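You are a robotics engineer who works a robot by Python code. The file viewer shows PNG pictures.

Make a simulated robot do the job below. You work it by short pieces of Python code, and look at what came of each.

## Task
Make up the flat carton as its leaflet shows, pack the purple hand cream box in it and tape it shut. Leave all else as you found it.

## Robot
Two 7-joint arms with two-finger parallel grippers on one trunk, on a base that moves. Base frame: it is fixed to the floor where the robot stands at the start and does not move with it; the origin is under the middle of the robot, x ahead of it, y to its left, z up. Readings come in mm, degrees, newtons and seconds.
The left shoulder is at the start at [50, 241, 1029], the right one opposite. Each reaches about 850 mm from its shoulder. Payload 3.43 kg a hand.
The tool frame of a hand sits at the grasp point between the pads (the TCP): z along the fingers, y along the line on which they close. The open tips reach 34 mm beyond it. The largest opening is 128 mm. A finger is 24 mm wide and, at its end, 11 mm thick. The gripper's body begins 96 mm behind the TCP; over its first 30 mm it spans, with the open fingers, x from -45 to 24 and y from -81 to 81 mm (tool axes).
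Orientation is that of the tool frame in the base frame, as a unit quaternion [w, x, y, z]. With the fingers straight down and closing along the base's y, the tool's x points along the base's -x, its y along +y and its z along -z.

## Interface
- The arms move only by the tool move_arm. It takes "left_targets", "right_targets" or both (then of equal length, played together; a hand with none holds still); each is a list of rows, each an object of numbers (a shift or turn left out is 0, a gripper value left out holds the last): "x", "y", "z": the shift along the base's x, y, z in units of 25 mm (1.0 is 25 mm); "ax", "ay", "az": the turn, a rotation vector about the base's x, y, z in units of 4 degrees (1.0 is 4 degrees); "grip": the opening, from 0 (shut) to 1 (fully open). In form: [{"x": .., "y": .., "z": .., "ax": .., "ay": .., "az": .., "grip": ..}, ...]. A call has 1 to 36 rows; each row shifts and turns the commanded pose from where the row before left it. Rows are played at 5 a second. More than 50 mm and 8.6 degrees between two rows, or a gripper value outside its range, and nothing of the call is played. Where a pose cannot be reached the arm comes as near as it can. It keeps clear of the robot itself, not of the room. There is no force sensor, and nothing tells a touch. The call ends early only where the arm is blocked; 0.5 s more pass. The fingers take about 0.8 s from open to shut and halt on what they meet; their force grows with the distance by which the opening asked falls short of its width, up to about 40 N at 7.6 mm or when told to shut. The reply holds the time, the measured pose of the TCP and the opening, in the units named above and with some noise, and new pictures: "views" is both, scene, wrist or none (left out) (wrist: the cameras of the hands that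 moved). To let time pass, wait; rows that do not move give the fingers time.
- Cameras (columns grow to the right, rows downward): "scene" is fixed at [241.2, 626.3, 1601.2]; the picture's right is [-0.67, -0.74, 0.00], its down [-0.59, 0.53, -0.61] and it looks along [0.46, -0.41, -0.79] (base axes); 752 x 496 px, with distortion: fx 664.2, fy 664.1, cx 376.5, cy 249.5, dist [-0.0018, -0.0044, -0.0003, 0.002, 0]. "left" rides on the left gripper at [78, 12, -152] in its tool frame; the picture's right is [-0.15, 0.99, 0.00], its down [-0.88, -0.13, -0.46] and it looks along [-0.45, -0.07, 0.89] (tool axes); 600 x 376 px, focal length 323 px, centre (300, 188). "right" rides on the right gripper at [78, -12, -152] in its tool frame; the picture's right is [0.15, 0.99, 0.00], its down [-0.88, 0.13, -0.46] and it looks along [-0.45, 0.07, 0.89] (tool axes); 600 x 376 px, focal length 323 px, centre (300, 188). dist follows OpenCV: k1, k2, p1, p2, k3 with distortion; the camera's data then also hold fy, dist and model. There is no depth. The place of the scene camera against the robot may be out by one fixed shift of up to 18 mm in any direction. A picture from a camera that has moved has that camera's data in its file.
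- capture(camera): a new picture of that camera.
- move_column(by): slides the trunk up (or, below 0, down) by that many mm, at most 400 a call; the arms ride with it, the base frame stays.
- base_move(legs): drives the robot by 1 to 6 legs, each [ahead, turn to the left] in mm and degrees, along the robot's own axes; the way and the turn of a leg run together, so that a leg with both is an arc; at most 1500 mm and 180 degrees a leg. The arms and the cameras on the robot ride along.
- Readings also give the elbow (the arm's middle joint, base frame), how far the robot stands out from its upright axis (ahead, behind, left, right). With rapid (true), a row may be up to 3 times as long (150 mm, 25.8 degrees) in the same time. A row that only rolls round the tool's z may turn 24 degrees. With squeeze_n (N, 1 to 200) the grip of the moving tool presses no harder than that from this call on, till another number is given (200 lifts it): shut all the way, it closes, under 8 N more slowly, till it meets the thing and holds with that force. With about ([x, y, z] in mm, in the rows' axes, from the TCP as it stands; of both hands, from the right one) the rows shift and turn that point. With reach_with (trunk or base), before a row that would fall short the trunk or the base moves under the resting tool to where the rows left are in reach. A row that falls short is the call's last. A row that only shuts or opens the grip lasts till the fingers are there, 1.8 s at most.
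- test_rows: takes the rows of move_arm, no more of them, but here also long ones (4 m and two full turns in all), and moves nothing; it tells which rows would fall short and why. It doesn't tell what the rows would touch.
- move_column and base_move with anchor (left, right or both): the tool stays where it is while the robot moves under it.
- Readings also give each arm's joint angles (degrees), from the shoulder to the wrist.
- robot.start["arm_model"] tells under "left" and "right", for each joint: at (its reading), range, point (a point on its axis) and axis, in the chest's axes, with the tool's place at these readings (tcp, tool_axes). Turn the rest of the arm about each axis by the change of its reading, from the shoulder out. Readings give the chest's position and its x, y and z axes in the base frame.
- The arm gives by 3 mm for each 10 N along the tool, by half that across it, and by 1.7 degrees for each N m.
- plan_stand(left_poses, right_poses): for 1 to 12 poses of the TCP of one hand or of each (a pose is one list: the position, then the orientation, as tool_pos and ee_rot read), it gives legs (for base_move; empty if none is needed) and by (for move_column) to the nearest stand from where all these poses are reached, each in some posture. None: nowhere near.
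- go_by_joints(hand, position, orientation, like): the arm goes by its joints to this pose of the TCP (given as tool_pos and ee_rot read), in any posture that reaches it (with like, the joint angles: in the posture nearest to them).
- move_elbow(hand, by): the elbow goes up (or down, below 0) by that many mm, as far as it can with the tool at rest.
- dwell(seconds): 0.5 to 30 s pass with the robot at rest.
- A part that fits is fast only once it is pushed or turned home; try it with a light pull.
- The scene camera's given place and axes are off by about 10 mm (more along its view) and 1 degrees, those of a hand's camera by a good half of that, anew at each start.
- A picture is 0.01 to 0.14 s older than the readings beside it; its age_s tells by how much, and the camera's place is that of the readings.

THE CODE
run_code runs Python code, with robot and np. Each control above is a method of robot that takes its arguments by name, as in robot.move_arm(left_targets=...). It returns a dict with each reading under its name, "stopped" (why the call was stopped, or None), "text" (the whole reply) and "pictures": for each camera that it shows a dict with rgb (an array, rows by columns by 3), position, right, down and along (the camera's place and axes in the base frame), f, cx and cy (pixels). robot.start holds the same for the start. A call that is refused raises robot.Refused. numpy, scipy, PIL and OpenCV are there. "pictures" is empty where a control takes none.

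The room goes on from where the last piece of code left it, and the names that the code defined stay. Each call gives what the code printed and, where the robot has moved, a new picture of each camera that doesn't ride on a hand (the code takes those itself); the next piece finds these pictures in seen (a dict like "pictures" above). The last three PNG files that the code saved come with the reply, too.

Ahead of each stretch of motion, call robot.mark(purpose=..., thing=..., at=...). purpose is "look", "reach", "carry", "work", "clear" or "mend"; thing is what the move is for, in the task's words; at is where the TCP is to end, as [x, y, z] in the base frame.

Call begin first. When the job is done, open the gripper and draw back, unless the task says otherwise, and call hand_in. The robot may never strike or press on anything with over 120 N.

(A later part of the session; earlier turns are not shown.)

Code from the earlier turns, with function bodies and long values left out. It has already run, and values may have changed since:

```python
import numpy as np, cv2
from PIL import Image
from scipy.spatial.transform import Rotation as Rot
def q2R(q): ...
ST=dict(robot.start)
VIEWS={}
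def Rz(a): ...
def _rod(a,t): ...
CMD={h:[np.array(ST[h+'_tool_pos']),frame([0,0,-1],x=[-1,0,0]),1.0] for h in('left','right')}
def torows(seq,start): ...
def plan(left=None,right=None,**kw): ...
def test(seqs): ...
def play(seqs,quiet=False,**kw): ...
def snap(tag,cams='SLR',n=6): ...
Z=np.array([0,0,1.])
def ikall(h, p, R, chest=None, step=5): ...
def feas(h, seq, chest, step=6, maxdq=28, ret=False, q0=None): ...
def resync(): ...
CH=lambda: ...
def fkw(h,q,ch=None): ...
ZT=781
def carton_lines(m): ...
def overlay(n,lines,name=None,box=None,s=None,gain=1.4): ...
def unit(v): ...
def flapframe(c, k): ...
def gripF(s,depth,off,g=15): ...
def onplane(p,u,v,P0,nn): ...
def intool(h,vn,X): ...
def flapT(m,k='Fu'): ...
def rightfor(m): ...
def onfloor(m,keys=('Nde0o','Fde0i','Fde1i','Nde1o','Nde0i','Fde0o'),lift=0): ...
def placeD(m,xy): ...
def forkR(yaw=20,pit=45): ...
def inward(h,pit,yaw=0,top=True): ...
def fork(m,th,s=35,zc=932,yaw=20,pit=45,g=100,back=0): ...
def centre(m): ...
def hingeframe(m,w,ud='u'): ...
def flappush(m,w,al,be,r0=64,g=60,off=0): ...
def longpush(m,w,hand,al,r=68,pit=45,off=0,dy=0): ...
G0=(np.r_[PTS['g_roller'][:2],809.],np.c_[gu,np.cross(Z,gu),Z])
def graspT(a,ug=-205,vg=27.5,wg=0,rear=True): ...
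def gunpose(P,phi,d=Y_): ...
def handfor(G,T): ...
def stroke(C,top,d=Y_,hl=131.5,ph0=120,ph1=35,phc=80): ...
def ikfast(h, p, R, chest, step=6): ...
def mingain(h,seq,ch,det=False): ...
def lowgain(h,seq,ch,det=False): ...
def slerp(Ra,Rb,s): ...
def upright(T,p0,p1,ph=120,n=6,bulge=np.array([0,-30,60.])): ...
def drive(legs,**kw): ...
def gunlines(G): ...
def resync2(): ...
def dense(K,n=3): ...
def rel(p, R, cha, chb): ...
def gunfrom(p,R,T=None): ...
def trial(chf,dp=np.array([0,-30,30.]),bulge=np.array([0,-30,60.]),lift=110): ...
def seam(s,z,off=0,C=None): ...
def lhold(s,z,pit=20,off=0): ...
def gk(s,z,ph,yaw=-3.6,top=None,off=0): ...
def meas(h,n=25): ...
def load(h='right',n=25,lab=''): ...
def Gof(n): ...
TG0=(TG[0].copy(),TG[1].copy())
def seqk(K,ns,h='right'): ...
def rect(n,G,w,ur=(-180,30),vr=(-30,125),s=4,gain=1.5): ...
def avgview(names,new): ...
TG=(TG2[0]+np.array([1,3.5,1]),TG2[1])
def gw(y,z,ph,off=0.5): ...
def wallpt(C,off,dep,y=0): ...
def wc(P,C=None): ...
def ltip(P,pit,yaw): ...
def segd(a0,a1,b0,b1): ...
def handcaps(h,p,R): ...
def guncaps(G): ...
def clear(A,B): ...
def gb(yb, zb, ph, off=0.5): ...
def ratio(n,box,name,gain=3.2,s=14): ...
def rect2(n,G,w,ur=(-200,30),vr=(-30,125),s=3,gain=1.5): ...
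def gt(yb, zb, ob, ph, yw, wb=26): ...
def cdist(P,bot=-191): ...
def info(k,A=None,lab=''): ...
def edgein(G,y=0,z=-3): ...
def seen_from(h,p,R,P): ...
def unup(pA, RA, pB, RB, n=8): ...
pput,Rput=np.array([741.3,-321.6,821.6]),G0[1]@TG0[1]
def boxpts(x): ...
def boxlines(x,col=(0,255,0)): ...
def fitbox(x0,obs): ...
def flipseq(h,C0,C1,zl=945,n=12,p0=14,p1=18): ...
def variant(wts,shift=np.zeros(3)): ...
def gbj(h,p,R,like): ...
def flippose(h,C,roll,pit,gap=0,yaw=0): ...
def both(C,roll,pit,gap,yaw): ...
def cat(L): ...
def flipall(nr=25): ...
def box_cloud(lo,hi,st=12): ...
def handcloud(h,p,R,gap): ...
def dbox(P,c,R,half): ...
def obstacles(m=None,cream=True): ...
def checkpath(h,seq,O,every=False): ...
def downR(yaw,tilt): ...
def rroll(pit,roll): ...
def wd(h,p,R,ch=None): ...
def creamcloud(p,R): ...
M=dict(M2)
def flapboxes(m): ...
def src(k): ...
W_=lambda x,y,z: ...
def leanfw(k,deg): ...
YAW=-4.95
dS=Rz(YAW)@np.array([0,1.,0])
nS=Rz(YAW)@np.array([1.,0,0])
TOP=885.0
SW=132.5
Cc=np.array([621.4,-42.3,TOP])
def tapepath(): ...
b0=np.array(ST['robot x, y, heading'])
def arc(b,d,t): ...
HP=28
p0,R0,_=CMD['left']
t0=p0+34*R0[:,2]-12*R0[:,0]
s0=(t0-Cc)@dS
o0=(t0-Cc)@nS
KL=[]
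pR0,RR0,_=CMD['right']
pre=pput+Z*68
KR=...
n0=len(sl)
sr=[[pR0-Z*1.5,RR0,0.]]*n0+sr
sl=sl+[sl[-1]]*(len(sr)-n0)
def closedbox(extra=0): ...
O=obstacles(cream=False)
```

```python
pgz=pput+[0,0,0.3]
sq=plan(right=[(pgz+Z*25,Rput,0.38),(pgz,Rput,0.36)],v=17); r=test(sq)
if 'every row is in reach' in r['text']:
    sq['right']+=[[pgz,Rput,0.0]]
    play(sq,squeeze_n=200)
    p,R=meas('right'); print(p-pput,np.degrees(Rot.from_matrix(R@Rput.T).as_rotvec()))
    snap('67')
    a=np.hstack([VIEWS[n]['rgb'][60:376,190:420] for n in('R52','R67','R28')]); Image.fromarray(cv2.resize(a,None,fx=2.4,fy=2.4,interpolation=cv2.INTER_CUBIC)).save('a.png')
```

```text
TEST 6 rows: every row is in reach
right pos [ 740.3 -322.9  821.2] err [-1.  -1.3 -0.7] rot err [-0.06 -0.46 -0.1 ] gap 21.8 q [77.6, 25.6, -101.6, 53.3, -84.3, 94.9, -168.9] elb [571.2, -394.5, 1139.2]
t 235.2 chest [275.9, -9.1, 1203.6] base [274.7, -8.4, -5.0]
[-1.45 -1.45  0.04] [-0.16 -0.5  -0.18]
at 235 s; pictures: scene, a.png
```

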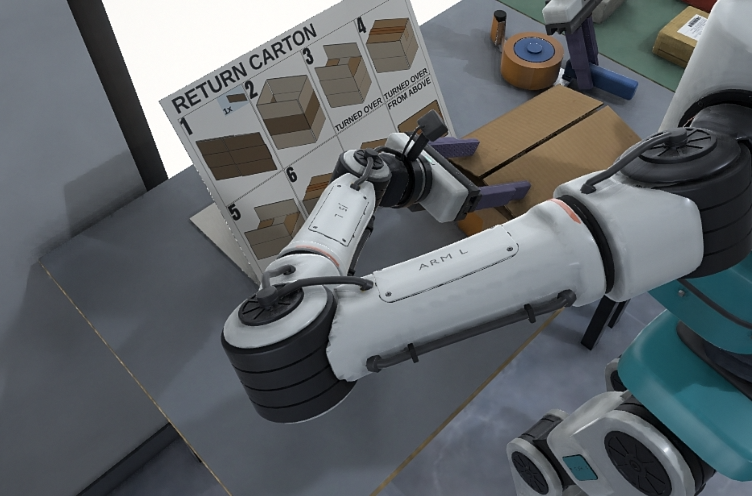

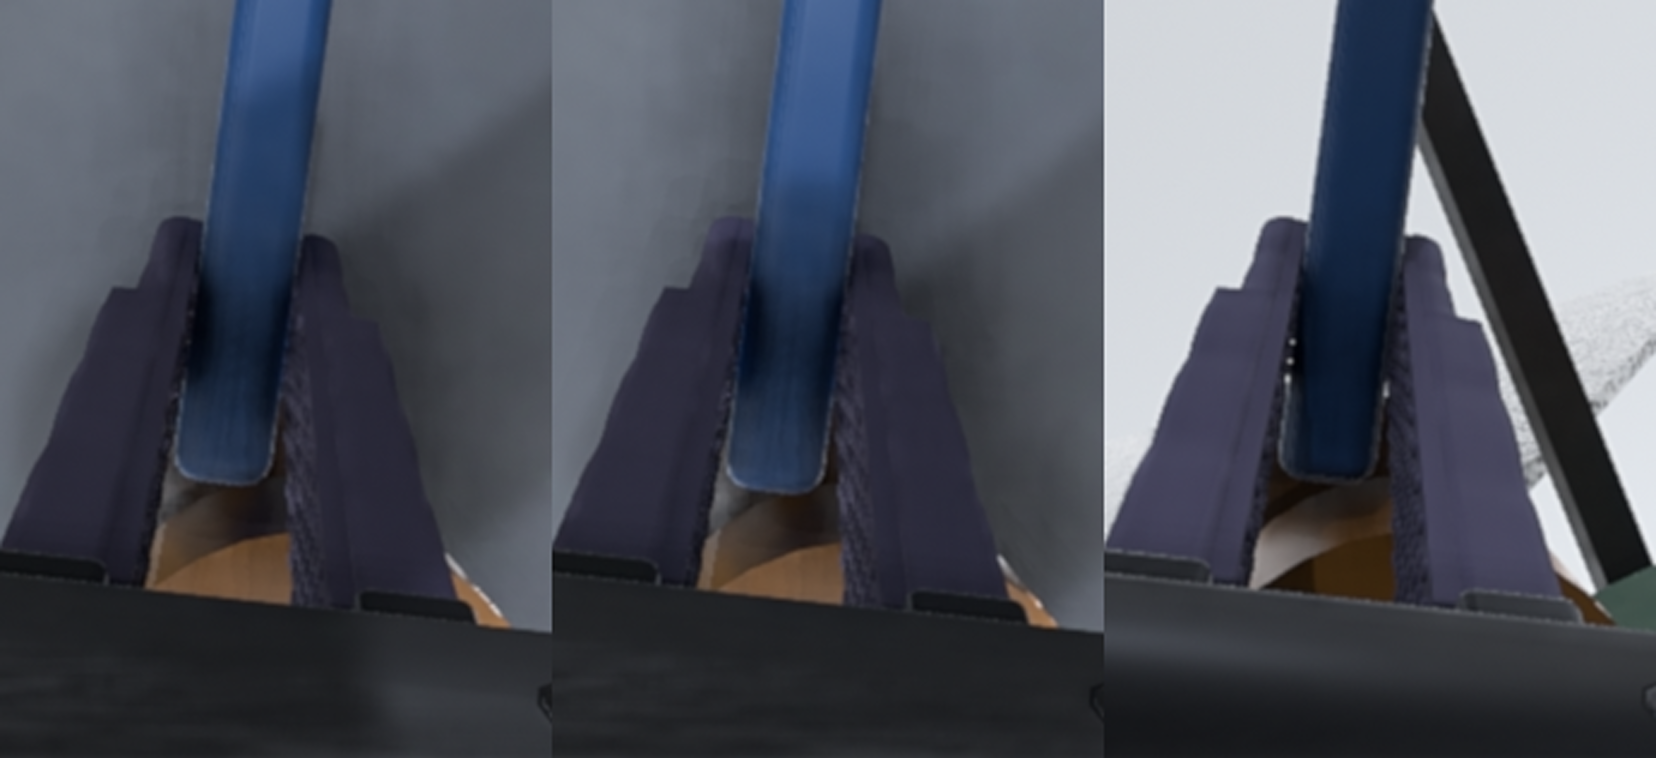

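```python
vs=[n for n in('R24','R28','R31','R33','R47','R48','R52','R67') if n in VIEWS]
rows=[]
for n in vs:
    im=VIEWS[n]['rgb'][245:310,255:325].astype(float); im=np.clip(255*(im/np.percentile(im,97))**0.7,0,255).astype(np.uint8)
    im=cv2.resize(im,None,fx=6,fy=6,interpolation=cv2.INTER_CUBIC)
    for y in range(250,310,5): cv2.line(im,(0,int((y-245+.5)*6)),(12 if y%10 else 24,int((y-245+.5)*6)),(255,255,0),1)
    for y in (260,280): 
        for x in range(0,420,12): cv2.circle(im,(x,int((y-245+.5)*6)),1,(255,0,0),-1)
    cv2.putText(im,n,(30,16),0,.6,(0,255,0),2); rows.append(im)
while len(rows)%4: rows.append(rows[0]*0)
Image.fromarray(np.vstack([np.hstack(rows[i:i+4]) for i in range(0,len(rows),4)])).save('a.png')
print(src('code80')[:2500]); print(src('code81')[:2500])
```

```text
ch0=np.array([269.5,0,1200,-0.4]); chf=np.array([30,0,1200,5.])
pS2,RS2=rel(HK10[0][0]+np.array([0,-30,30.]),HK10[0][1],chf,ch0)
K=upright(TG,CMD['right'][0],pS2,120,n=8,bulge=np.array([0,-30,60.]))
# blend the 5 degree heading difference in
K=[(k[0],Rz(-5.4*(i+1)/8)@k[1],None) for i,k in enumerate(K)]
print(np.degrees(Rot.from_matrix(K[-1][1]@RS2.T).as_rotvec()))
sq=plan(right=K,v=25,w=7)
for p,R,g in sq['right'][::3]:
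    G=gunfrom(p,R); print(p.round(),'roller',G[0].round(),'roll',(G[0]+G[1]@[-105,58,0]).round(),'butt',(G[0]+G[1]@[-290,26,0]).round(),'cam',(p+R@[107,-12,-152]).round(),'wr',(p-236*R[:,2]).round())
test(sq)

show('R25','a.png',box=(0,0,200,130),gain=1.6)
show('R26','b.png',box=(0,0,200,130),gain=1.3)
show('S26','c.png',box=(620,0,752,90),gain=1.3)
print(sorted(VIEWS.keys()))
at 235 s; pictures: a.png
```

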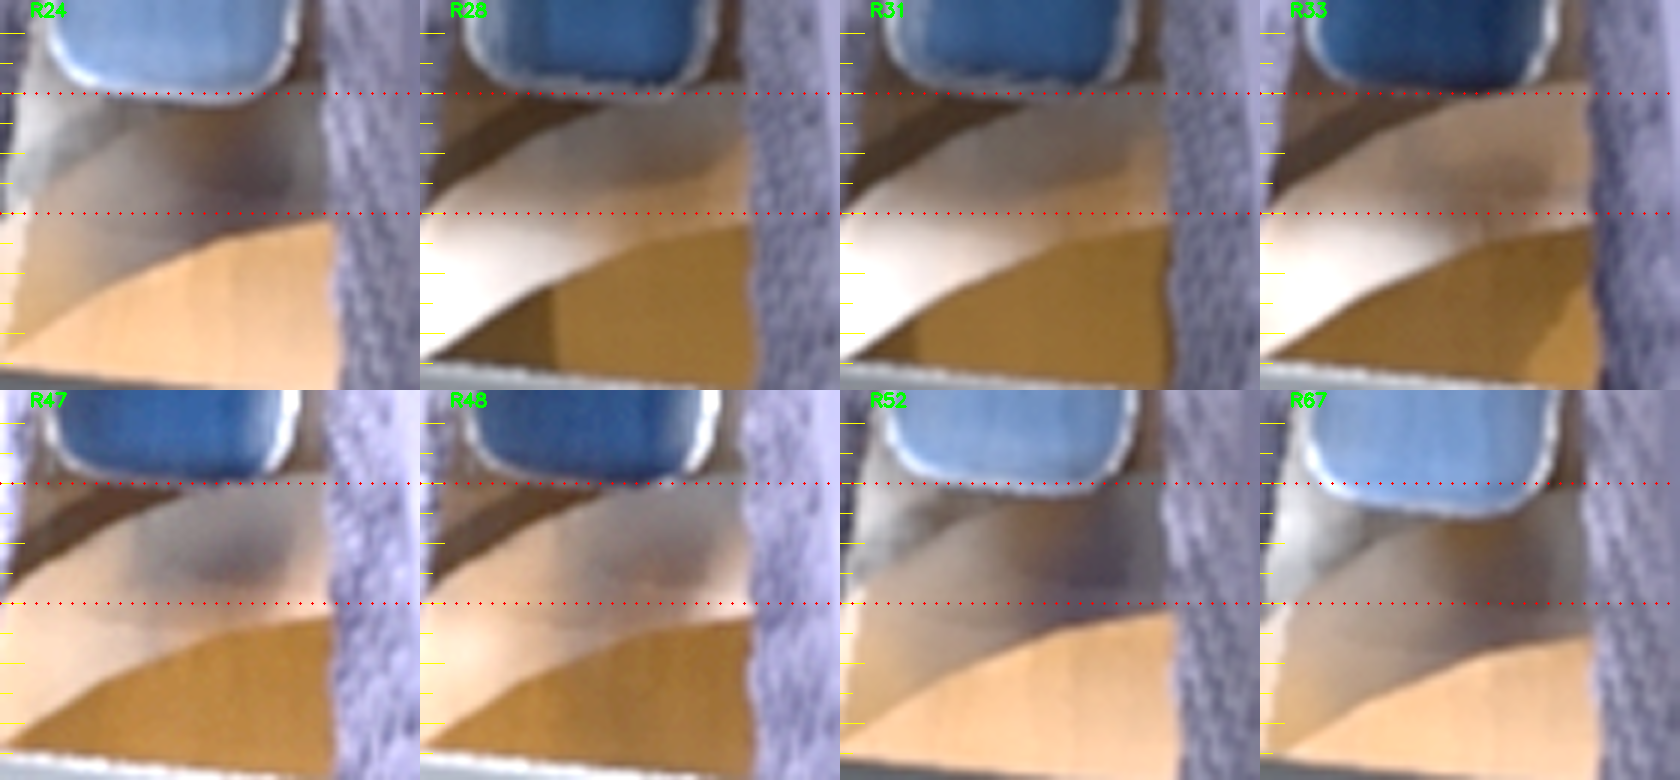

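```python
TGold=(TG[0].copy(),TG[1].copy()); TG=(TGold[0]+[-2.0,0,0],TGold[1])
pput2=CMD['right'][0].copy()
chA=CH(); b0=np.array(ST['robot x, y, heading']); chB=arc(b0,-165,16); chB[2]=chA[2]; print(chA,chB)
def guncloud(G):
    f=lambda P:G[0]+P@G[1].T
    a=np.linspace(0,2*np.pi,36,endpoint=False)
    return {'roller':f(np.array([[12*np.cos(t),12*np.sin(t),w] for t in a for w in(-30,0,26)])),'roll':f(np.array([[-105+55*np.cos(t),58+55*np.sin(t),w] for t in a for w in(-30,0,30)])),'handle':f(box_cloud(np.array([-292,14,-16.]),np.array([-160,38,16.])))}
def guncheck(seq,O):
    best={}
    for i,s in enumerate(seq):
        C=guncloud(gunfrom(s[0],s[1]))
        for o,b in O.items():
            d=min((dbox(P,*b).min(),k) for k,P in C.items())
            if o not in best or d[0]<best[o][0]: best[o]=(round(float(d[0]),1),d[1],i)
    print('gun',best)
O=obstacles(cream=False); O['carton']=closedbox(20); O.pop('gun')
p0=pput2+Z*105
for zr in (15,40,70):
    kS=gk(-SW-12-62,zr,120,yaw=YAW); pS2,RS2=rel(kS[0],kS[1],chB,chA)
    K=upright(TG0,p0,pS2,120,n=8,bulge=np.array([0,-30,60.]))
    dr=Rot.from_matrix(RS2@K[-1][1].T).as_rotvec()
    K=[(k[0],Rot.from_rotvec(dr*(i+1)/8).as_matrix()@k[1],None) for i,k in enumerate(K)]
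    sq=plan(right=[(pput2+Z*50,Rput,None),(p0,Rput,None)]+K,v=25,w=7.3)
    print(zr,pS2.round(),np.degrees(dr).round(1),len(sq['right'])); test(sq); guncheck(sq['right'][4:],O); checkpath('right',sq['right'][4:],O)
```

```text
[ 275.9   -9.1 1203.6   -5. ] [ 110.46  -17.01 1203.6    11.  ]
15 [ 627. -483. 1057.] [ -0.  -0. -21.] 41
TEST 41 rows: every row is in reach
gun {'leaf': (190.4, 'roll', 0), 'table': (67.5, 'roller', 30), 'parcels': (-24.5, 'roller', 27), 'carton': (105.1, 'roll', 0)}
right {'leaf': (np.float64(206.7), 'body', 0), 'table': (np.float64(107.3), 'fing', 0), 'parcels': (np.float64(45.8), 'body', 36), 'carton': (np.float64(131.1), 'fing', 0)}
40 [ 627. -483. 1082.] [ -0.  -0. -21.] 41
TEST 41 rows: every row is in reach
gun {'leaf': (190.4, 'roll', 0), 'table': (88.0, 'roller', 30), 'parcels': (-11.1, 'roller', 28), 'carton': (105.1, 'roll', 0)}
right {'leaf': (np.float64(206.7), 'body', 0), 'table': (np.float64(107.1), 'fing', 0), 'parcels': (np.float64(70.3), 'body', 36), 'carton': (np.float64(131.1), 'fing', 0)}
70 [ 627. -483. 1112.] [ -0.  -0. -21.] 41
TEST 41 rows: every row is in reach
gun {'leaf': (190.4, 'roll', 0), 'table': (98.8, 'roll', 0), 'parcels': (12.0, 'roller', 29), 'carton': (105.1, 'roll', 0)}
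right {'leaf': (np.float64(206.7), 'body', 0), 'table': (np.float64(107.0), 'fing', 0), 'parcels': (np.float64(100.1), 'body', 36), 'carton': (np.float64(131.1), 'fing', 0)}
at 235 s; pictures: scene
```

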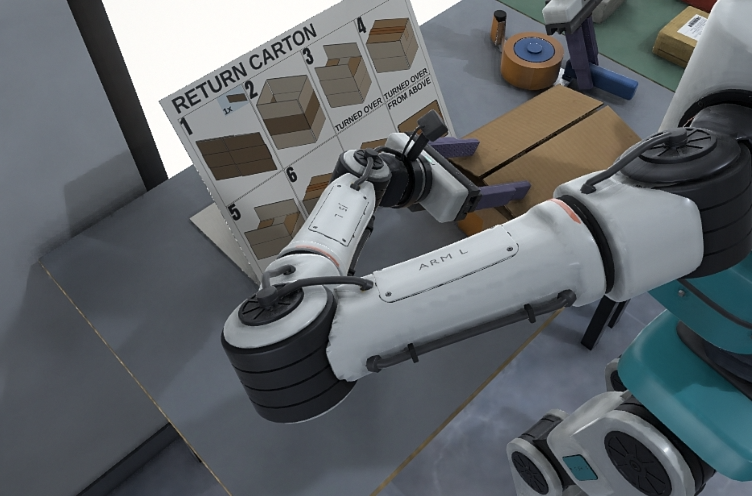

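```python
opts={}
for nm,(dx,dy,zr,dyaw,bul) in dict(a=(50,0,75,6,[0,-10,70.]),b=(80,10,75,8,[0,-20,65.]),c=(60,10,85,8,[0,0,65.])).items():
    kS=gk(-SW-12-62+dy,zr,120,yaw=YAW+dyaw,off=dx); pS2,RS2=rel(kS[0],kS[1],chB,chA)
    K=upright(TG0,p0,pS2,120,n=8,bulge=np.array(bul))
    dr=Rot.from_matrix(RS2@K[-1][1].T).as_rotvec()
    K=[(k[0],Rot.from_rotvec(dr*(i+1)/8).as_matrix()@k[1],None) for i,k in enumerate(K)]
    sq=plan(right=[(pput2+Z*50,Rput,None),(p0,Rput,None)]+K,v=27,w=7.6); opts[nm]=sq
    print(nm,pS2.round(),np.degrees(dr).round(1),len(sq['right'])); test(sq); guncheck(sq['right'][4:],O); checkpath('right',sq['right'][4:],O)
    ride=[rel(pS2,RS2,chA,arc(b0,-165*u,16*u)+[0,0,chA[2]-1200,0]) for u in np.linspace(0,1,9)]; guncheck(ride,O)
    f=feas('right',[(s[0],s[1]) for s in sq['right']],chA,step=4,maxdq=30,q0=np.array(ST['right_joint angles'])); print(f)
```

```text
a [ 686. -506. 1117.] [ -0.  -0. -15.] 39
TEST 39 rows: every row is in reach
gun {'leaf': (191.8, 'roll', 0), 'table': (104.0, 'roll', 0), 'parcels': (20.9, 'roller', 27), 'carton': (106.5, 'roll', 0)}
right {'leaf': (np.float64(208.9), 'body', 0), 'table': (np.float64(111.9), 'fing', 0), 'parcels': (np.float64(104.3), 'wr', 34), 'carton': (np.float64(132.4), 'fing', 0)}
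gun {'leaf': (265.9, 'roller', 8), 'table': (167.0, 'roller', 8), 'parcels': (86.9, 'roll', 0), 'carton': (77.8, 'roller', 8)}
(3, None)
b [ 722. -509. 1117.] [ -0.   -0.  -12.9] 39
TEST 39 rows: every row is in reach
gun {'leaf': (191.6, 'roll', 0), 'table': (103.6, 'roll', 0), 'parcels': (18.5, 'roller', 27), 'carton': (106.3, 'roll', 0)}
right {'leaf': (np.float64(208.6), 'body', 0), 'table': (np.float64(111.6), 'fing', 0), 'parcels': (np.float64(99.1), 'wr', 34), 'carton': (np.float64(132.3), 'fing', 0)}
gun {'leaf': (243.6, 'roller', 8), 'table': (167.0, 'roller', 8), 'parcels': (86.9, 'roll', 0), 'carton': (71.2, 'roller', 8)}
(3, None)
c [ 703. -502. 1127.] [ -0.   -0.  -12.9] 39
TEST 39 rows: every row is in reach
gun {'leaf': (191.5, 'roll', 0), 'table': (103.6, 'roll', 0), 'parcels': (26.8, 'roller', 27), 'carton': (106.3, 'roll', 0)}
right {'leaf': (np.float64(208.6), 'body', 0), 'table': (np.float64(111.6), 'fing', 0), 'parcels': (np.float64(111.3), 'wr', 34), 'carton': (np.float64(132.2), 'fing', 0)}
gun {'leaf': (255.7, 'roller', 8), 'table': (177.0, 'roller', 8), 'parcels': (96.9, 'roll', 0), 'carton': (76.4, 'roller', 8)}
(3, None)
at 235 s; pictures: scene
```

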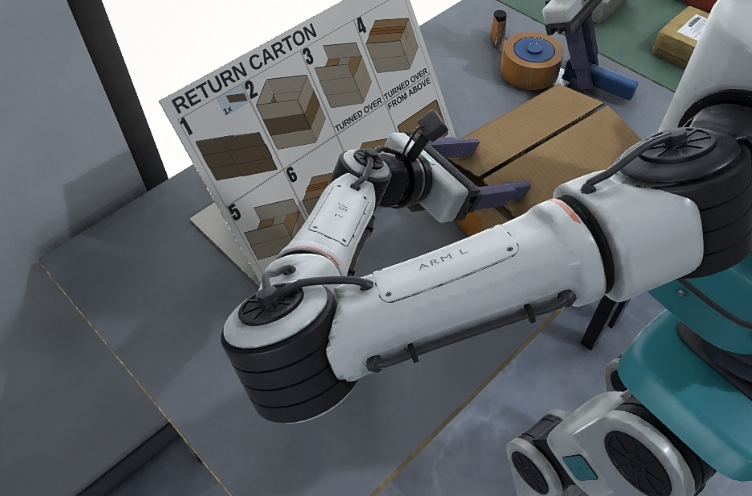

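```python
kS=gk(-SW-12-62+15,78,120,yaw=YAW+10,off=80); pS2,RS2=rel(kS[0],kS[1],chB,chA)
K=upright(TG0,p0,pS2,120,n=8,bulge=np.array([0,-15,70.]))
dr=Rot.from_matrix(RS2@K[-1][1].T).as_rotvec()
K=[(k[0],Rot.from_rotvec(dr*(i+1)/8).as_matrix()@k[1],None) for i,k in enumerate(K)]
sqU=plan(right=[(pput2+Z*50,Rput,None),(p0,Rput,None)]+K,v=27,w=7.6)
print(pS2.round(),len(sqU['right'])); r=test(sqU); guncheck(sqU['right'][4:],O)
def follow(h,seq,q0,ch=None,step=2):
    out=[]; q=np.array(q0,float)
    for s in seq:
        o=[x for x in ikall(h,s[0],s[1],ch,step)]
        if not o: out.append(None); continue
        x=min(o,key=lambda x:np.sum((x[1]-q)**2)+2000/max(x[3],1)); q=x[1]; out.append(x)
    return out
for i,x in enumerate(follow('right',sqU['right'],ST['right_joint angles'])):
    if i%2==0 or 14<i<28: print(i,x[0],x[1].round(),x[2].round(),round(x[3]))
```

```text
[ 728. -506. 1120.] 39
TEST 39 rows: every row is in reach
gun {'leaf': (191.3, 'roll', 0), 'table': (103.3, 'roll', 0), 'parcels': (23.4, 'roller', 27), 'carton': (106.0, 'roll', 0)}
0 98 [  77.   26.  -99.   54.  -86.   97. -169.] [ 573. -395. 1138.] 3
2 94 [  80.   29.  -95.   59.  -87.  103. -166.] [ 570. -408. 1154.] 6
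4 94 [  86.   31.  -95.   62.  -83.  107. -164.] [ 568. -418. 1181.] 8
6 94 [  90.   38.  -95.   69.  -78.  103. -151.] [ 545. -450. 1201.] 12
8 94 [  93.   46.  -96.   75.  -75.   98. -140.] [ 515. -482. 1216.] 17
10 90 [  94.   54.  -91.   81.  -74.   93. -129.] [ 481. -509. 1216.] 22
12 88 [  95.   62.  -90.   88.  -73.   87. -118.] [ 443. -531. 1219.] 28
14 86 [  96.   70.  -88.   94.  -72.   80. -109.] [ 402. -548. 1217.] 35
15 86 [  98.   74.  -89.   97.  -71.   75. -105.] [ 381. -554. 1218.] 40
16 86 [ 100.   78.  -91.  100.  -70.   70. -100.] [ 360. -559. 1217.] 44
17 86 [103.  82. -94. 103. -70.  65. -96.] [ 339. -562. 1216.] 41
18 86 [ 108.   86. -100.  105.  -69.   59.  -92.] [ 319. -564. 1213.] 39
19 86 [ 149.   89. -142.  108.  -70.   54.  -88.] [ 300. -564. 1210.] 5
20 82 [ 142.   94. -133.  111.  -74.   51.  -82.] [ 284. -563. 1189.] 14
21 80 [ 137.   98. -128.  114.  -77.   47.  -77.] [ 268. -561. 1175.] 19
22 78 [ 137.  102. -128.  116.  -79.   43.  -73.] [ 254. -557. 1159.] 19
23 76 [ 138.  106. -129.  118.  -82.   38.  -67.] [ 241. -552. 1143.] 18
24 76 [ 135.  109. -128.  120.  -86.   32.  -61.] [ 229. -547. 1136.] 19
25 76 [ 134.  111. -129.  122.  -92.   26.  -52.] [ 218. -542. 1127.] 18
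26 76 [ 134.  113. -131.  123.  -97.   20.  -44.] [ 210. -537. 1119.] 16
27 74 [ 137.  116. -135.  125. -108.   16.  -32.] [ 205. -530. 1102.] 12
28 68 [ 144.  122. -141.  126. -119.   16.  -21.] [ 204. -515. 1069.] 6
30 92 [ 114.  108. -131.  126.  -57.  -23.  -66.] [ 209. -546. 1158.] 16
32 98 [ 113.  103. -137.  126.  -62.  -41.  -51.] [ 231. -553. 1168.] 10
34 106 [ 103.   95. -136.  125.  -61.  -60.  -37.] [ 269. -562. 1187.] 11
36 108 [ 29.  88. -64. 124. -59. -73. -26.] [ 299. -564. 1183.] 20
38 104 [ 18.  85. -52. 123. -58. -76. -23.] [ 303. -562. 1165.] 21
at 235 s; pictures: scene
```

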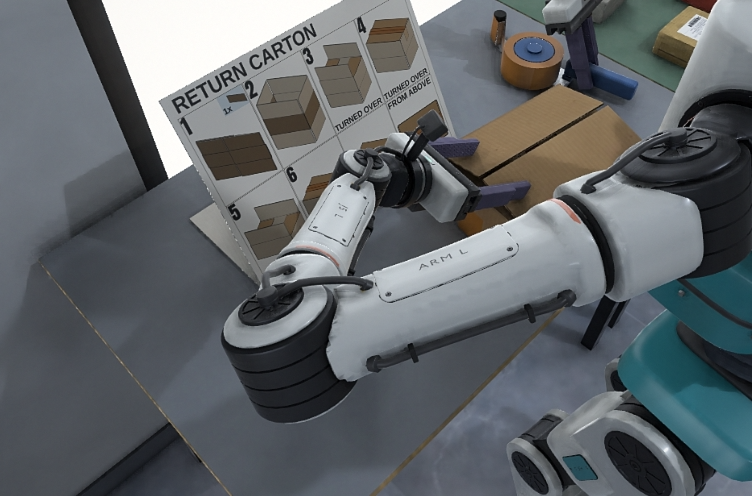

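```python
st=VIEWS['R27']['st']; chO=np.array([*st['chest position'],st['robot x, y, heading'][2]])
pS2,RS2=rel(np.array(st['right_tool_pos']),q2R(st['right_ee_rot']),chO,chA); print(pS2,chO)
def mkU(pS2,RS2,bul):
    K=upright(TG0,p0,pS2,120,n=8,bulge=np.array(bul,float))
    dr=Rot.from_matrix(RS2@K[-1][1].T).as_rotvec()
    K=[(k[0],Rot.from_rotvec(dr*(i+1)/8).as_matrix()@k[1],None) for i,k in enumerate(K)]
    return plan(right=[(pput2+Z*50,Rput,None),(p0,Rput,None)]+K,v=27,w=7.4)
sqU=mkU(pS2+[0,8,4],RS2,[0,-15,62])
r=test(sqU); guncheck(sqU['right'][4:],O)
ride=[rel(*sqU['right'][-1][:2],chA,arc(b0,-165*u,16*u)+[0,0,chA[2]-1200,0]) for u in np.linspace(0,1,9)]; guncheck(ride,O); print(ride[-1][0],wc(gunfrom(*ride[-1])[0]))
for i,x in enumerate(follow('right',sqU['right'],ST['right_joint angles'])):
    if i%4==0 or 22<i<34: print(i,x[0],x[1].round(),x[2].round(),round(x[3]))
```

```text
[ 759.3  -464.89 1108.87] [ 269.    -1.  1200.6   -0.6]
TEST 39 rows: right hand would fall short: row 28, 29, 30, 31, 32, 33, 34, 35, 36 (row 28: joint 3, 5 at its end (1 is at the shoulder); short by 4.0 mm and 9.0 degrees; another posture of the arm reaches the last pose; with reach_with the robot looks for a place from which the rows are in reach)
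gun {'leaf': (192.2, 'roll', 0), 'table': (104.7, 'roll', 0), 'parcels': (16.9, 'roller', 26), 'carton': (107.0, 'roll', 0)}
gun {'leaf': (187.5, 'roller', 8), 'table': (162.1, 'roller', 0), 'parcels': (86.4, 'roll', 0), 'carton': (38.5, 'roller', 8)}
[ 698.56 -314.21 1112.87] [-268.1   87.7   70.4]
0 98 [  77.   26.  -99.   54.  -86.   97. -169.] [ 573. -395. 1138.] 3
4 94 [  86.   31.  -95.   63.  -83.  107. -163.] [ 567. -419. 1182.] 8
8 94 [  93.   45.  -96.   75.  -75.   97. -139.] [ 519. -478. 1214.] 18
12 90 [  97.   60.  -93.   87.  -72.   85. -117.] [ 451. -527. 1223.] 30
16 88 [101.  76. -94. 100. -71.  67. -98.] [ 374. -556. 1220.] 44
20 88 [ 135.   89. -131.  112.  -74.   44.  -79.] [ 300. -564. 1208.] 16
23 84 [ 131.   99. -129.  119.  -87.   30.  -60.] [ 260. -559. 1172.] 18
24 84 [ 129.  101. -129.  121.  -95.   24.  -49.] [ 250. -557. 1164.] 18
25 84 [ 130.  103. -132.  123. -107.   18.  -34.] [ 242. -554. 1157.] 15
26 82 [ 135.  106. -139.  125. -122.   15.  -18.] [ 236. -550. 1140.] 8
27 80 [ 140.  109. -145.  126. -144.   13.    5.] [ 232. -545. 1123.] 2
28 98 [  93.   99. -111.  127.  -43.  -20.  -84.] [ 246. -559. 1195.] 17
29 100 [  92.   98. -113.  127.  -49.  -28.  -74.] [ 254. -560. 1195.] 17
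30 102 [  91.   96. -115.  127.  -54.  -36.  -65.] [ 265. -562. 1195.] 17
31 104 [  88.   93. -115.  127.  -56.  -45.  -58.] [ 278. -563. 1195.] 17
32 106 [ -5.  90. -25. 126. -56. -54. -53.] [ 295. -564. 1195.] 18
33 98 [ -6.  83. -22. 126. -57. -55. -53.] [ 291. -560. 1157.] 18
36 80 [ -2.  67. -23. 123. -62. -58. -45.] [ 294. -536. 1074.] 21
at 235 s; pictures: scene
```

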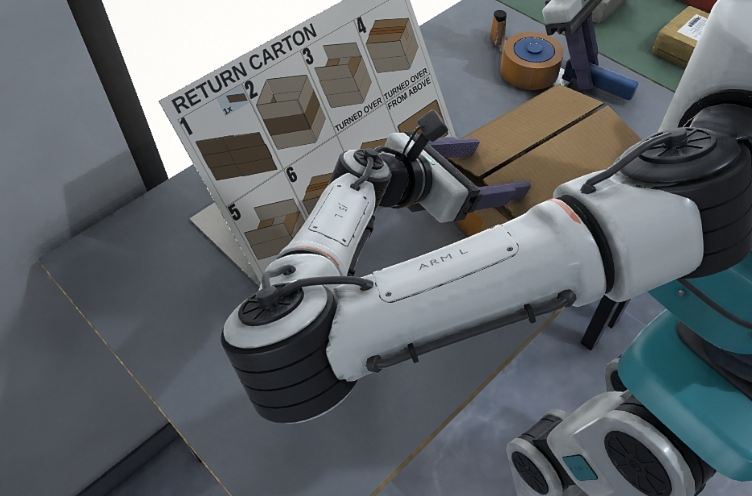

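```python
qL=follow('right',plan(right=[(pput2+Z*105,Rput,None)],v=20)['right'],ST['right_joint angles'])[-1][1]; print(qL.round())
cand={}
for nm,(dx,dy,zr,dyaw) in dict(a=(40,0,50,4),b=(70,10,60,8),c=(20,0,35,0)).items():
    kS=gk(-SW-12-62+dy,zr,120,yaw=YAW+dyaw,off=dx); pT,RT=rel(kS[0],kS[1],chB,chA)
    for sw in (80,90):
        o=[x for x in ikall('right',pT,RT,chA,2) if x[0]==sw and x[1][5]<0 and x[1][1]<90 and x[1][4]<0]
        if not o: print(nm,sw,'none'); continue
        q1=o[0][1]; path=[fkw('right',qL+(q1-qL)*u)[:2] for u in np.linspace(0,1,25)]
        P=np.array([k[0] for k in path]); d=unit(P[-1]-P[0]); dev=np.linalg.norm((P-P[0])-np.outer((P-P[0])@d,d),axis=1).max()
        low=min((min(v[:,2].min() for v in guncloud(gunfrom(*k)).values()),i) for i,k in enumerate(path))
        print(nm,sw,pT.round(),q1.round(),'dev',round(dev),'minz',P[:,2].min().round(),'gun low',np.round(low),gunfrom(*path[low[1]])[0].round()); guncheck(path,O); cand[nm,sw]=(pT,RT,q1,path)
for k in cand['a',80][3][::2]:
    G=gunfrom(*k); print(k[0].round(),'roller',G[0].round(),'butt',(G[0]+G[1]@[-290,26,0]).round())
```

```text
[  87.   30.  -97.   62.  -82.  106. -165.]
a 80 [ 672. -501. 1092.] [-32.  60.  -0. 128. -72. -65. -36.] dev 84 minz 828.0 gun low [728.  13.] [ 792. -324.  754.]
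gun {'leaf': (29.3, 'handle', 11), 'table': (-50.0, 'roller', 12), 'parcels': (3.6, 'roll', 20), 'carton': (-32.8, 'handle', 5)}
a 90 [ 672. -501. 1092.] [-31.  69.  -6. 128. -69. -74. -32.] dev 69 minz 822.0 gun low [719.  13.] [ 778. -362.  746.]
gun {'leaf': (38.4, 'handle', 9), 'table': (-49.9, 'roller', 16), 'parcels': (-9.5, 'roll', 20), 'carton': (-27.4, 'handle', 5)}
b 80 [ 713. -506. 1102.] [-23.  63.  -4. 123. -69. -60. -33.] dev 108 minz 836.0 gun low [739.  14.] [ 791. -348.  765.]
gun {'leaf': (32.3, 'handle', 10), 'table': (-42.0, 'roller', 14), 'parcels': (3.7, 'roll', 20), 'carton': (-26.5, 'handle', 5)}
b 90 [ 713. -506. 1102.] [-20.  72. -12. 123. -66. -68. -29.] dev 96 minz 831.0 gun low [732.  13.] [ 792. -382.  760.]
gun {'leaf': (50.9, 'handle', 9), 'table': (-48.6, 'roller', 13), 'parcels': (-6.3, 'roll', 19), 'carton': (-17.1, 'handle', 5)}
c 80 [ 646. -490. 1077.] [-33.  59.  -5. 130. -75. -73. -38.] dev 84 minz 820.0 gun low [721.  14.] [ 772. -312.  746.]
gun {'leaf': (25.7, 'handle', 11), 'table': (-50.0, 'roller', 12), 'parcels': (2.6, 'roll', 21), 'carton': (-29.0, 'handle', 5)}
c 90 [ 646. -490. 1077.] [-30.  67. -13. 130. -72. -81. -36.] dev 59 minz 815.0 gun low [716.  14.] [ 762. -348.  742.]
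gun {'leaf': (27.2, 'handle', 10), 'table': (-49.8, 'roller', 14), 'parcels': (-3.7, 'roll', 21), 'carton': (-24.6, 'handle', 5)}
[ 741. -322.  927.] roller [ 944. -315.  913.] butt [ 655. -347.  913.]
[ 745. -258.  867.] roller [ 946. -289.  874.] butt [ 658. -263.  841.]
[ 750. -198.  836.] roller [ 936. -281.  845.] butt [ 668. -175.  805.]
[ 760. -153.  828.] roller [ 915. -285.  818.] butt [ 690. -102.  803.]
[ 777. -130.  838.] roller [ 884. -297.  794.] butt [725. -56. 828.]
[ 796. -134.  860.] roller [ 847. -311.  773.] butt [770. -47. 869.]
[ 813. -162.  886.] roller [ 809. -321.  758.] butt [814. -77. 917.]
[ 821. -212.  915.] roller [ 777. -328.  754.] butt [ 845. -140.  966.]
[ 817. -274.  946.] roller [ 753. -333.  762.] butt [ 856. -225. 1012.]
[ 798. -341.  979.] roller [ 738. -340.  785.] butt [ 841. -318. 1056.]
[ 766. -405. 1015.] roller [ 732. -352.  821.] butt [ 802. -408. 1098.]
[ 723. -459. 1053.] roller [ 729. -366.  872.] butt [ 745. -484. 1138.]
[ 672. -501. 1092.] roller [ 724. -381.  935.] butt [ 675. -542. 1173.]
at 235 s; pictures: none, as the robot has not moved
```

```python
def armq(h,W,sw,ch):
    # shoulder and elbow joints for a wrist centre and a swivel
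    Rc=Rz(ch[3]); sg=1 if h=='left' else -1; Sh=np.array([50,241.1*sg,0]); d=Rc.T@(W-ch[:3])-Sh; D=np.linalg.norm(d)
    a=np.hypot(310,20); b=np.hypot(300,20); q4=np.pi-np.arccos((a*a+b*b-D*D)/(2*a*b))+np.arctan2(20,310)+np.arctan2(20,300)
    n=d/D; r0=np.array([0,0,-1.])-n*(-n[2]); r0/=np.linalg.norm(r0); r1=np.cross(n,r0)*sg
    R4=_rod(np.array([0,-1.,0]),q4); E0=np.array([20,0,-310.]); W0=E0+R4@np.array([-20,0,-300.]); n0=unit(W0); e0=unit(E0-n0*(E0@n0))
    e=r0*np.cos(np.radians(sw))+r1*np.sin(np.radians(sw)); Mx=np.c_[n,e,np.cross(n,e)]@np.c_[n0,e0,np.cross(n0,e0)].T
    A=Rot.from_matrix(Mx).as_euler('YXZ'); return np.degrees([-A[0],sg*A[1],sg*A[2],q4])
def wristpath(pA,RA,pB,RB,swA,swB,ch,bul,e6=1,e7=1,n=24,b5=0):
    f=lambda p,R,sw,sg:[x for x in ikall('right',p,R,ch,2) if x[0]==sw and x[1][5]*sg>0 and x[1][1]<90][0][1]
    qa=f(pA,RA,swA,1); qb=f(pB,RB,swB,-1); WA=pA-236*RA[:,2]; WB=pB-236*RB[:,2]; out=[]; Q=[]
    for u in np.linspace(0,1,n+1):
        q=np.r_[armq('right',WA+(WB-WA)*u+np.array(bul)*np.sin(np.pi*u),swA+(swB-swA)*u,ch),qa[4]+(qb[4]-qa[4])*u+b5*np.sin(np.pi*u),qa[5]+(qb[5]-qa[5])*u**e6,qa[6]+(qb[6]-qa[6])*u**e7]
        out.append(fkw('right',q,ch)[:2]); Q.append(q)
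    dA=pA-out[0][0]; dB=pB-out[-1][0]; rA=Rot.from_matrix(RA@out[0][1].T).as_rotvec(); rB=Rot.from_matrix(RB@out[-1][1].T).as_rotvec()
    return [(p+dA*(1-u)+dB*u,Rot.from_rotvec(rA*(1-u)+rB*u).as_matrix()@R) for (p,R),u in zip(out,np.linspace(0,1,n+1))],np.array(Q)
pA=pput2+Z*95
kS=gk(-SW-12-62,65,120,yaw=YAW+6,off=70); pT,RT=rel(kS[0],kS[1],chB,chA); print(pT.round(),(pT-236*RT[:,2]).round())
for bul,e6,e7 in (([0,0,30],1,1),([0,-20,40],1,1.3),([0,-20,40],0.8,1.3),([0,-20,40],1.2,1),([0,-40,30],1.2,0.9)):
    path,Q=wristpath(pA,Rput,pT,RT,94,100,chA,bul,e6,e7)
    low=min((min(v[:,2].min() for v in guncloud(gunfrom(*k)).values()),i) for i,k in enumerate(path))
    rot=sum(np.degrees(Rot.from_matrix(b[1]@a[1].T).magnitude()) for a,b in zip(path[:-1],path[1:]))
    print(bul,e6,e7,'q2max',Q[:,1].max().round(),'low',np.round(low),'rot',round(rot)); guncheck(path,O)
print(Q[::3].round())
```

```text
[ 705. -513. 1107.] [ 513. -410. 1017.]
[0, 0, 30] 1 1 q2max 81.0 low [830.   5.] rot 239
gun {'leaf': (93.0, 'handle', 11), 'table': (49.2, 'handle', 5), 'parcels': (75.8, 'roll', 23), 'carton': (20.0, 'handle', 6)}
[0, -20, 40] 1 1.3 q2max 82.0 low [832.   5.] rot 243
gun {'leaf': (115.2, 'handle', 11), 'table': (50.6, 'handle', 5), 'parcels': (59.2, 'roller', 17), 'carton': (38.7, 'handle', 7)}
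[0, -20, 40] 0.8 1.3 q2max 82.0 low [827.   3.] rot 249
gun {'leaf': (105.0, 'handle', 10), 'table': (45.8, 'handle', 3), 'parcels': (66.8, 'roller', 18), 'carton': (71.1, 'handle', 4)}
[0, -20, 40] 1.2 1 q2max 82.0 low [840.   6.] rot 238
gun {'leaf': (122.8, 'handle', 12), 'table': (58.7, 'handle', 6), 'parcels': (47.3, 'roller', 13), 'carton': (11.0, 'handle', 9)}
[0, -40, 30] 1.2 0.9 q2max 82.0 low [835.   6.] rot 239
gun {'leaf': (139.2, 'handle', 12), 'table': (54.4, 'handle', 6), 'parcels': (9.4, 'roller', 12), 'carton': (26.2, 'handle', 9)}
[[  84.   30.  -95.   62.  -84.  106. -165.]
 [  85.   40.  -96.   75.  -81.   91. -143.]
 [  84.   50.  -96.   86.  -78.   72. -125.]
 [  83.   58.  -97.   95.  -76.   50. -108.]
 [  81.   66.  -97.  103.  -73.   26.  -91.]
 [  75.   72.  -95.  110.  -70.    2.  -74.]
 [  62.   78.  -86.  116.  -67.  -24.  -58.]
 [  29.   82.  -59.  121.  -64.  -50.  -42.]
 [ -14.   80.  -21.  124.  -61.  -77.  -26.]]
at 235 s; pictures: none, as the robot has not moved
```

```python
def tq(seq,h='right'):
    r=robot.test_rows(**{h+'_targets':torows(seq,CMD[h])}); return r['text'][:110]
U={}
for nm,(dx,dy,zr,dyaw,swB) in dict(a=(70,0,65,6,100),b=(95,10,65,9,96),c=(95,10,65,9,88)).items():
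    kS=gk(-SW-12-62+dy,zr,120,yaw=YAW+dyaw,off=dx); pT,RT=rel(kS[0],kS[1],chB,chA)
    for bul,e6,e7 in (([0,-15,60],0.9,1.2),([0,-15,60],1.0,1.15)):
        path,Q=wristpath(pput2+Z*100,Rput,pT,RT,94,swB,chA,bul,e6,e7,n=16)
        K=[(pput2+Z*45,Rput,None),(pput2+Z*88,slerp(Rput,path[1][1],0.12),None)]+[(k[0],k[1],None) for k in path[1:]]
        s=plan(right=K,v=28,w=8,n=36)['right']; U[nm,e6]=s
        mx=max(np.degrees(Rot.from_matrix(b[1]@a[1].T).magnitude()) for a,b in zip(s[:-1],s[1:])); md=max(np.linalg.norm(b[0]-a[0]) for a,b in zip(s[:-1],s[1:]))
        low=min((min(v[:,2].min() for v in guncloud(gunfrom(*k[:2])).values()),i) for i,k in enumerate(s) if i>4)
        print(nm,e6,'step',round(mx,1),round(md),'low',np.round(low),'q2',Q[:,1].max().round(),tq(s)); guncheck(s[4:],O)
```

```text
a 0.9 step 8.0 31 low [842.   7.] q2 82.0 every row is in reach
gun {'leaf': (108.3, 'handle', 11), 'table': (60.5, 'handle', 3), 'parcels': (76.9, 'roll', 31), 'carton': (55.3, 'handle', 5)}
a 1.0 step 7.9 30 low [846.   7.] q2 82.0 every row is in reach
gun {'leaf': (114.7, 'handle', 11), 'table': (64.9, 'handle', 3), 'parcels': (76.9, 'roll', 31), 'carton': (40.4, 'handle', 6)}
b 0.9 step 7.9 30 low [842.   7.] q2 79.0 every row is in reach
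gun {'leaf': (111.2, 'handle', 12), 'table': (61.4, 'handle', 3), 'parcels': (76.8, 'roller', 20), 'carton': (59.6, 'handle', 5)}
b 1.0 step 7.8 29 low [847.   7.] q2 79.0 every row is in reach
gun {'leaf': (115.9, 'handle', 12), 'table': (65.9, 'handle', 3), 'parcels': (72.3, 'roller', 19), 'carton': (46.7, 'handle', 6)}
c 0.9 step 7.8 30 low [843.   7.] q2 75.0 every row is in reach
gun {'leaf': (109.8, 'handle', 11), 'table': (62.2, 'handle', 3), 'parcels': (76.9, 'roll', 31), 'carton': (55.8, 'handle', 5)}
c 1.0 step 7.8 29 low [848.   7.] q2 75.0 every row is in reach
gun {'leaf': (114.8, 'handle', 11), 'table': (66.8, 'handle', 3), 'parcels': (76.9, 'roll', 31), 'carton': (42.8, 'handle', 6)}
at 235 s; pictures: scene
```

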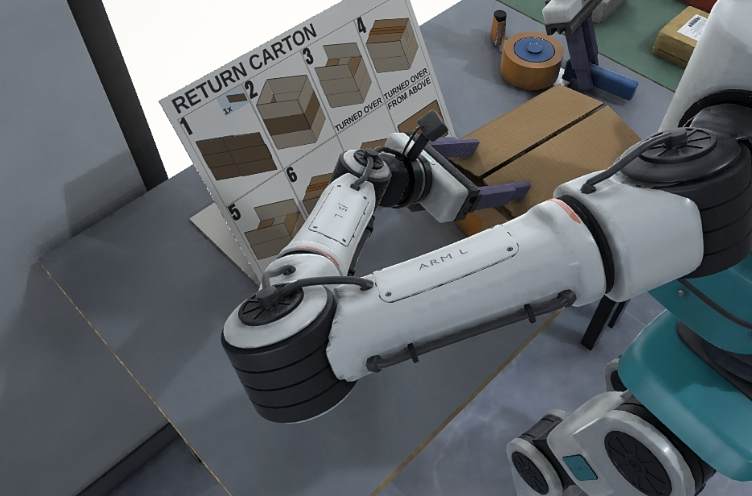

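```python
sU=U['b',0.9]; checkpath('right',sU[3:],O)
ride=[rel(*sU[-1][:2],chA,arc(b0,-165*u,16*u)+[0,0,chA[2]-1200,0]) for u in np.linspace(0,1,9)]; guncheck(ride,O); print(ride[-1][0])
UPSTART=(CMD['right'][0].copy(),CMD['right'][1].copy())
robot.mark(purpose='carry',thing='tape gun',at=[float(v) for v in sU[-1][0]])
play({'right':sU})
HOLDGUN=True
snap('68'); Gn=Gof('S68')
overlay('S68',gunlines(Gn)+carton_lines(M),box=(440,0,752,220)); overlay('L68',gunlines(Gn),gain=1.2)
```

```text
right {'leaf': (np.float64(164.6), 'fing', 11), 'table': (np.float64(91.3), 'fing', 2), 'parcels': (np.float64(85.9), 'wr', 32), 'carton': (np.float64(113.0), 'fing', 3)}
gun {'leaf': (234.5, 'roller', 8), 'table': (157.0, 'roller', 0), 'parcels': (76.9, 'roll', 0), 'carton': (66.4, 'roller', 8)}
[ 694.2  -376.19 1106.86]
right pos [ 737.7 -515.7 1106.9] err [-0.32 -0.43  0.04] rot err [-0.17 -0.2   0.31] gap 21.8 q [-2.8, 3.5, 27.9, 118.5, -127.4, 7.0, -13.2] elb [303.0, -280.1, 893.7]
t 243.5 chest [276.7, -10.1, 1203.0] base [274.6, -8.4, -5.0]
at 244 s; pictures: scene, S68.png, L68.png
```

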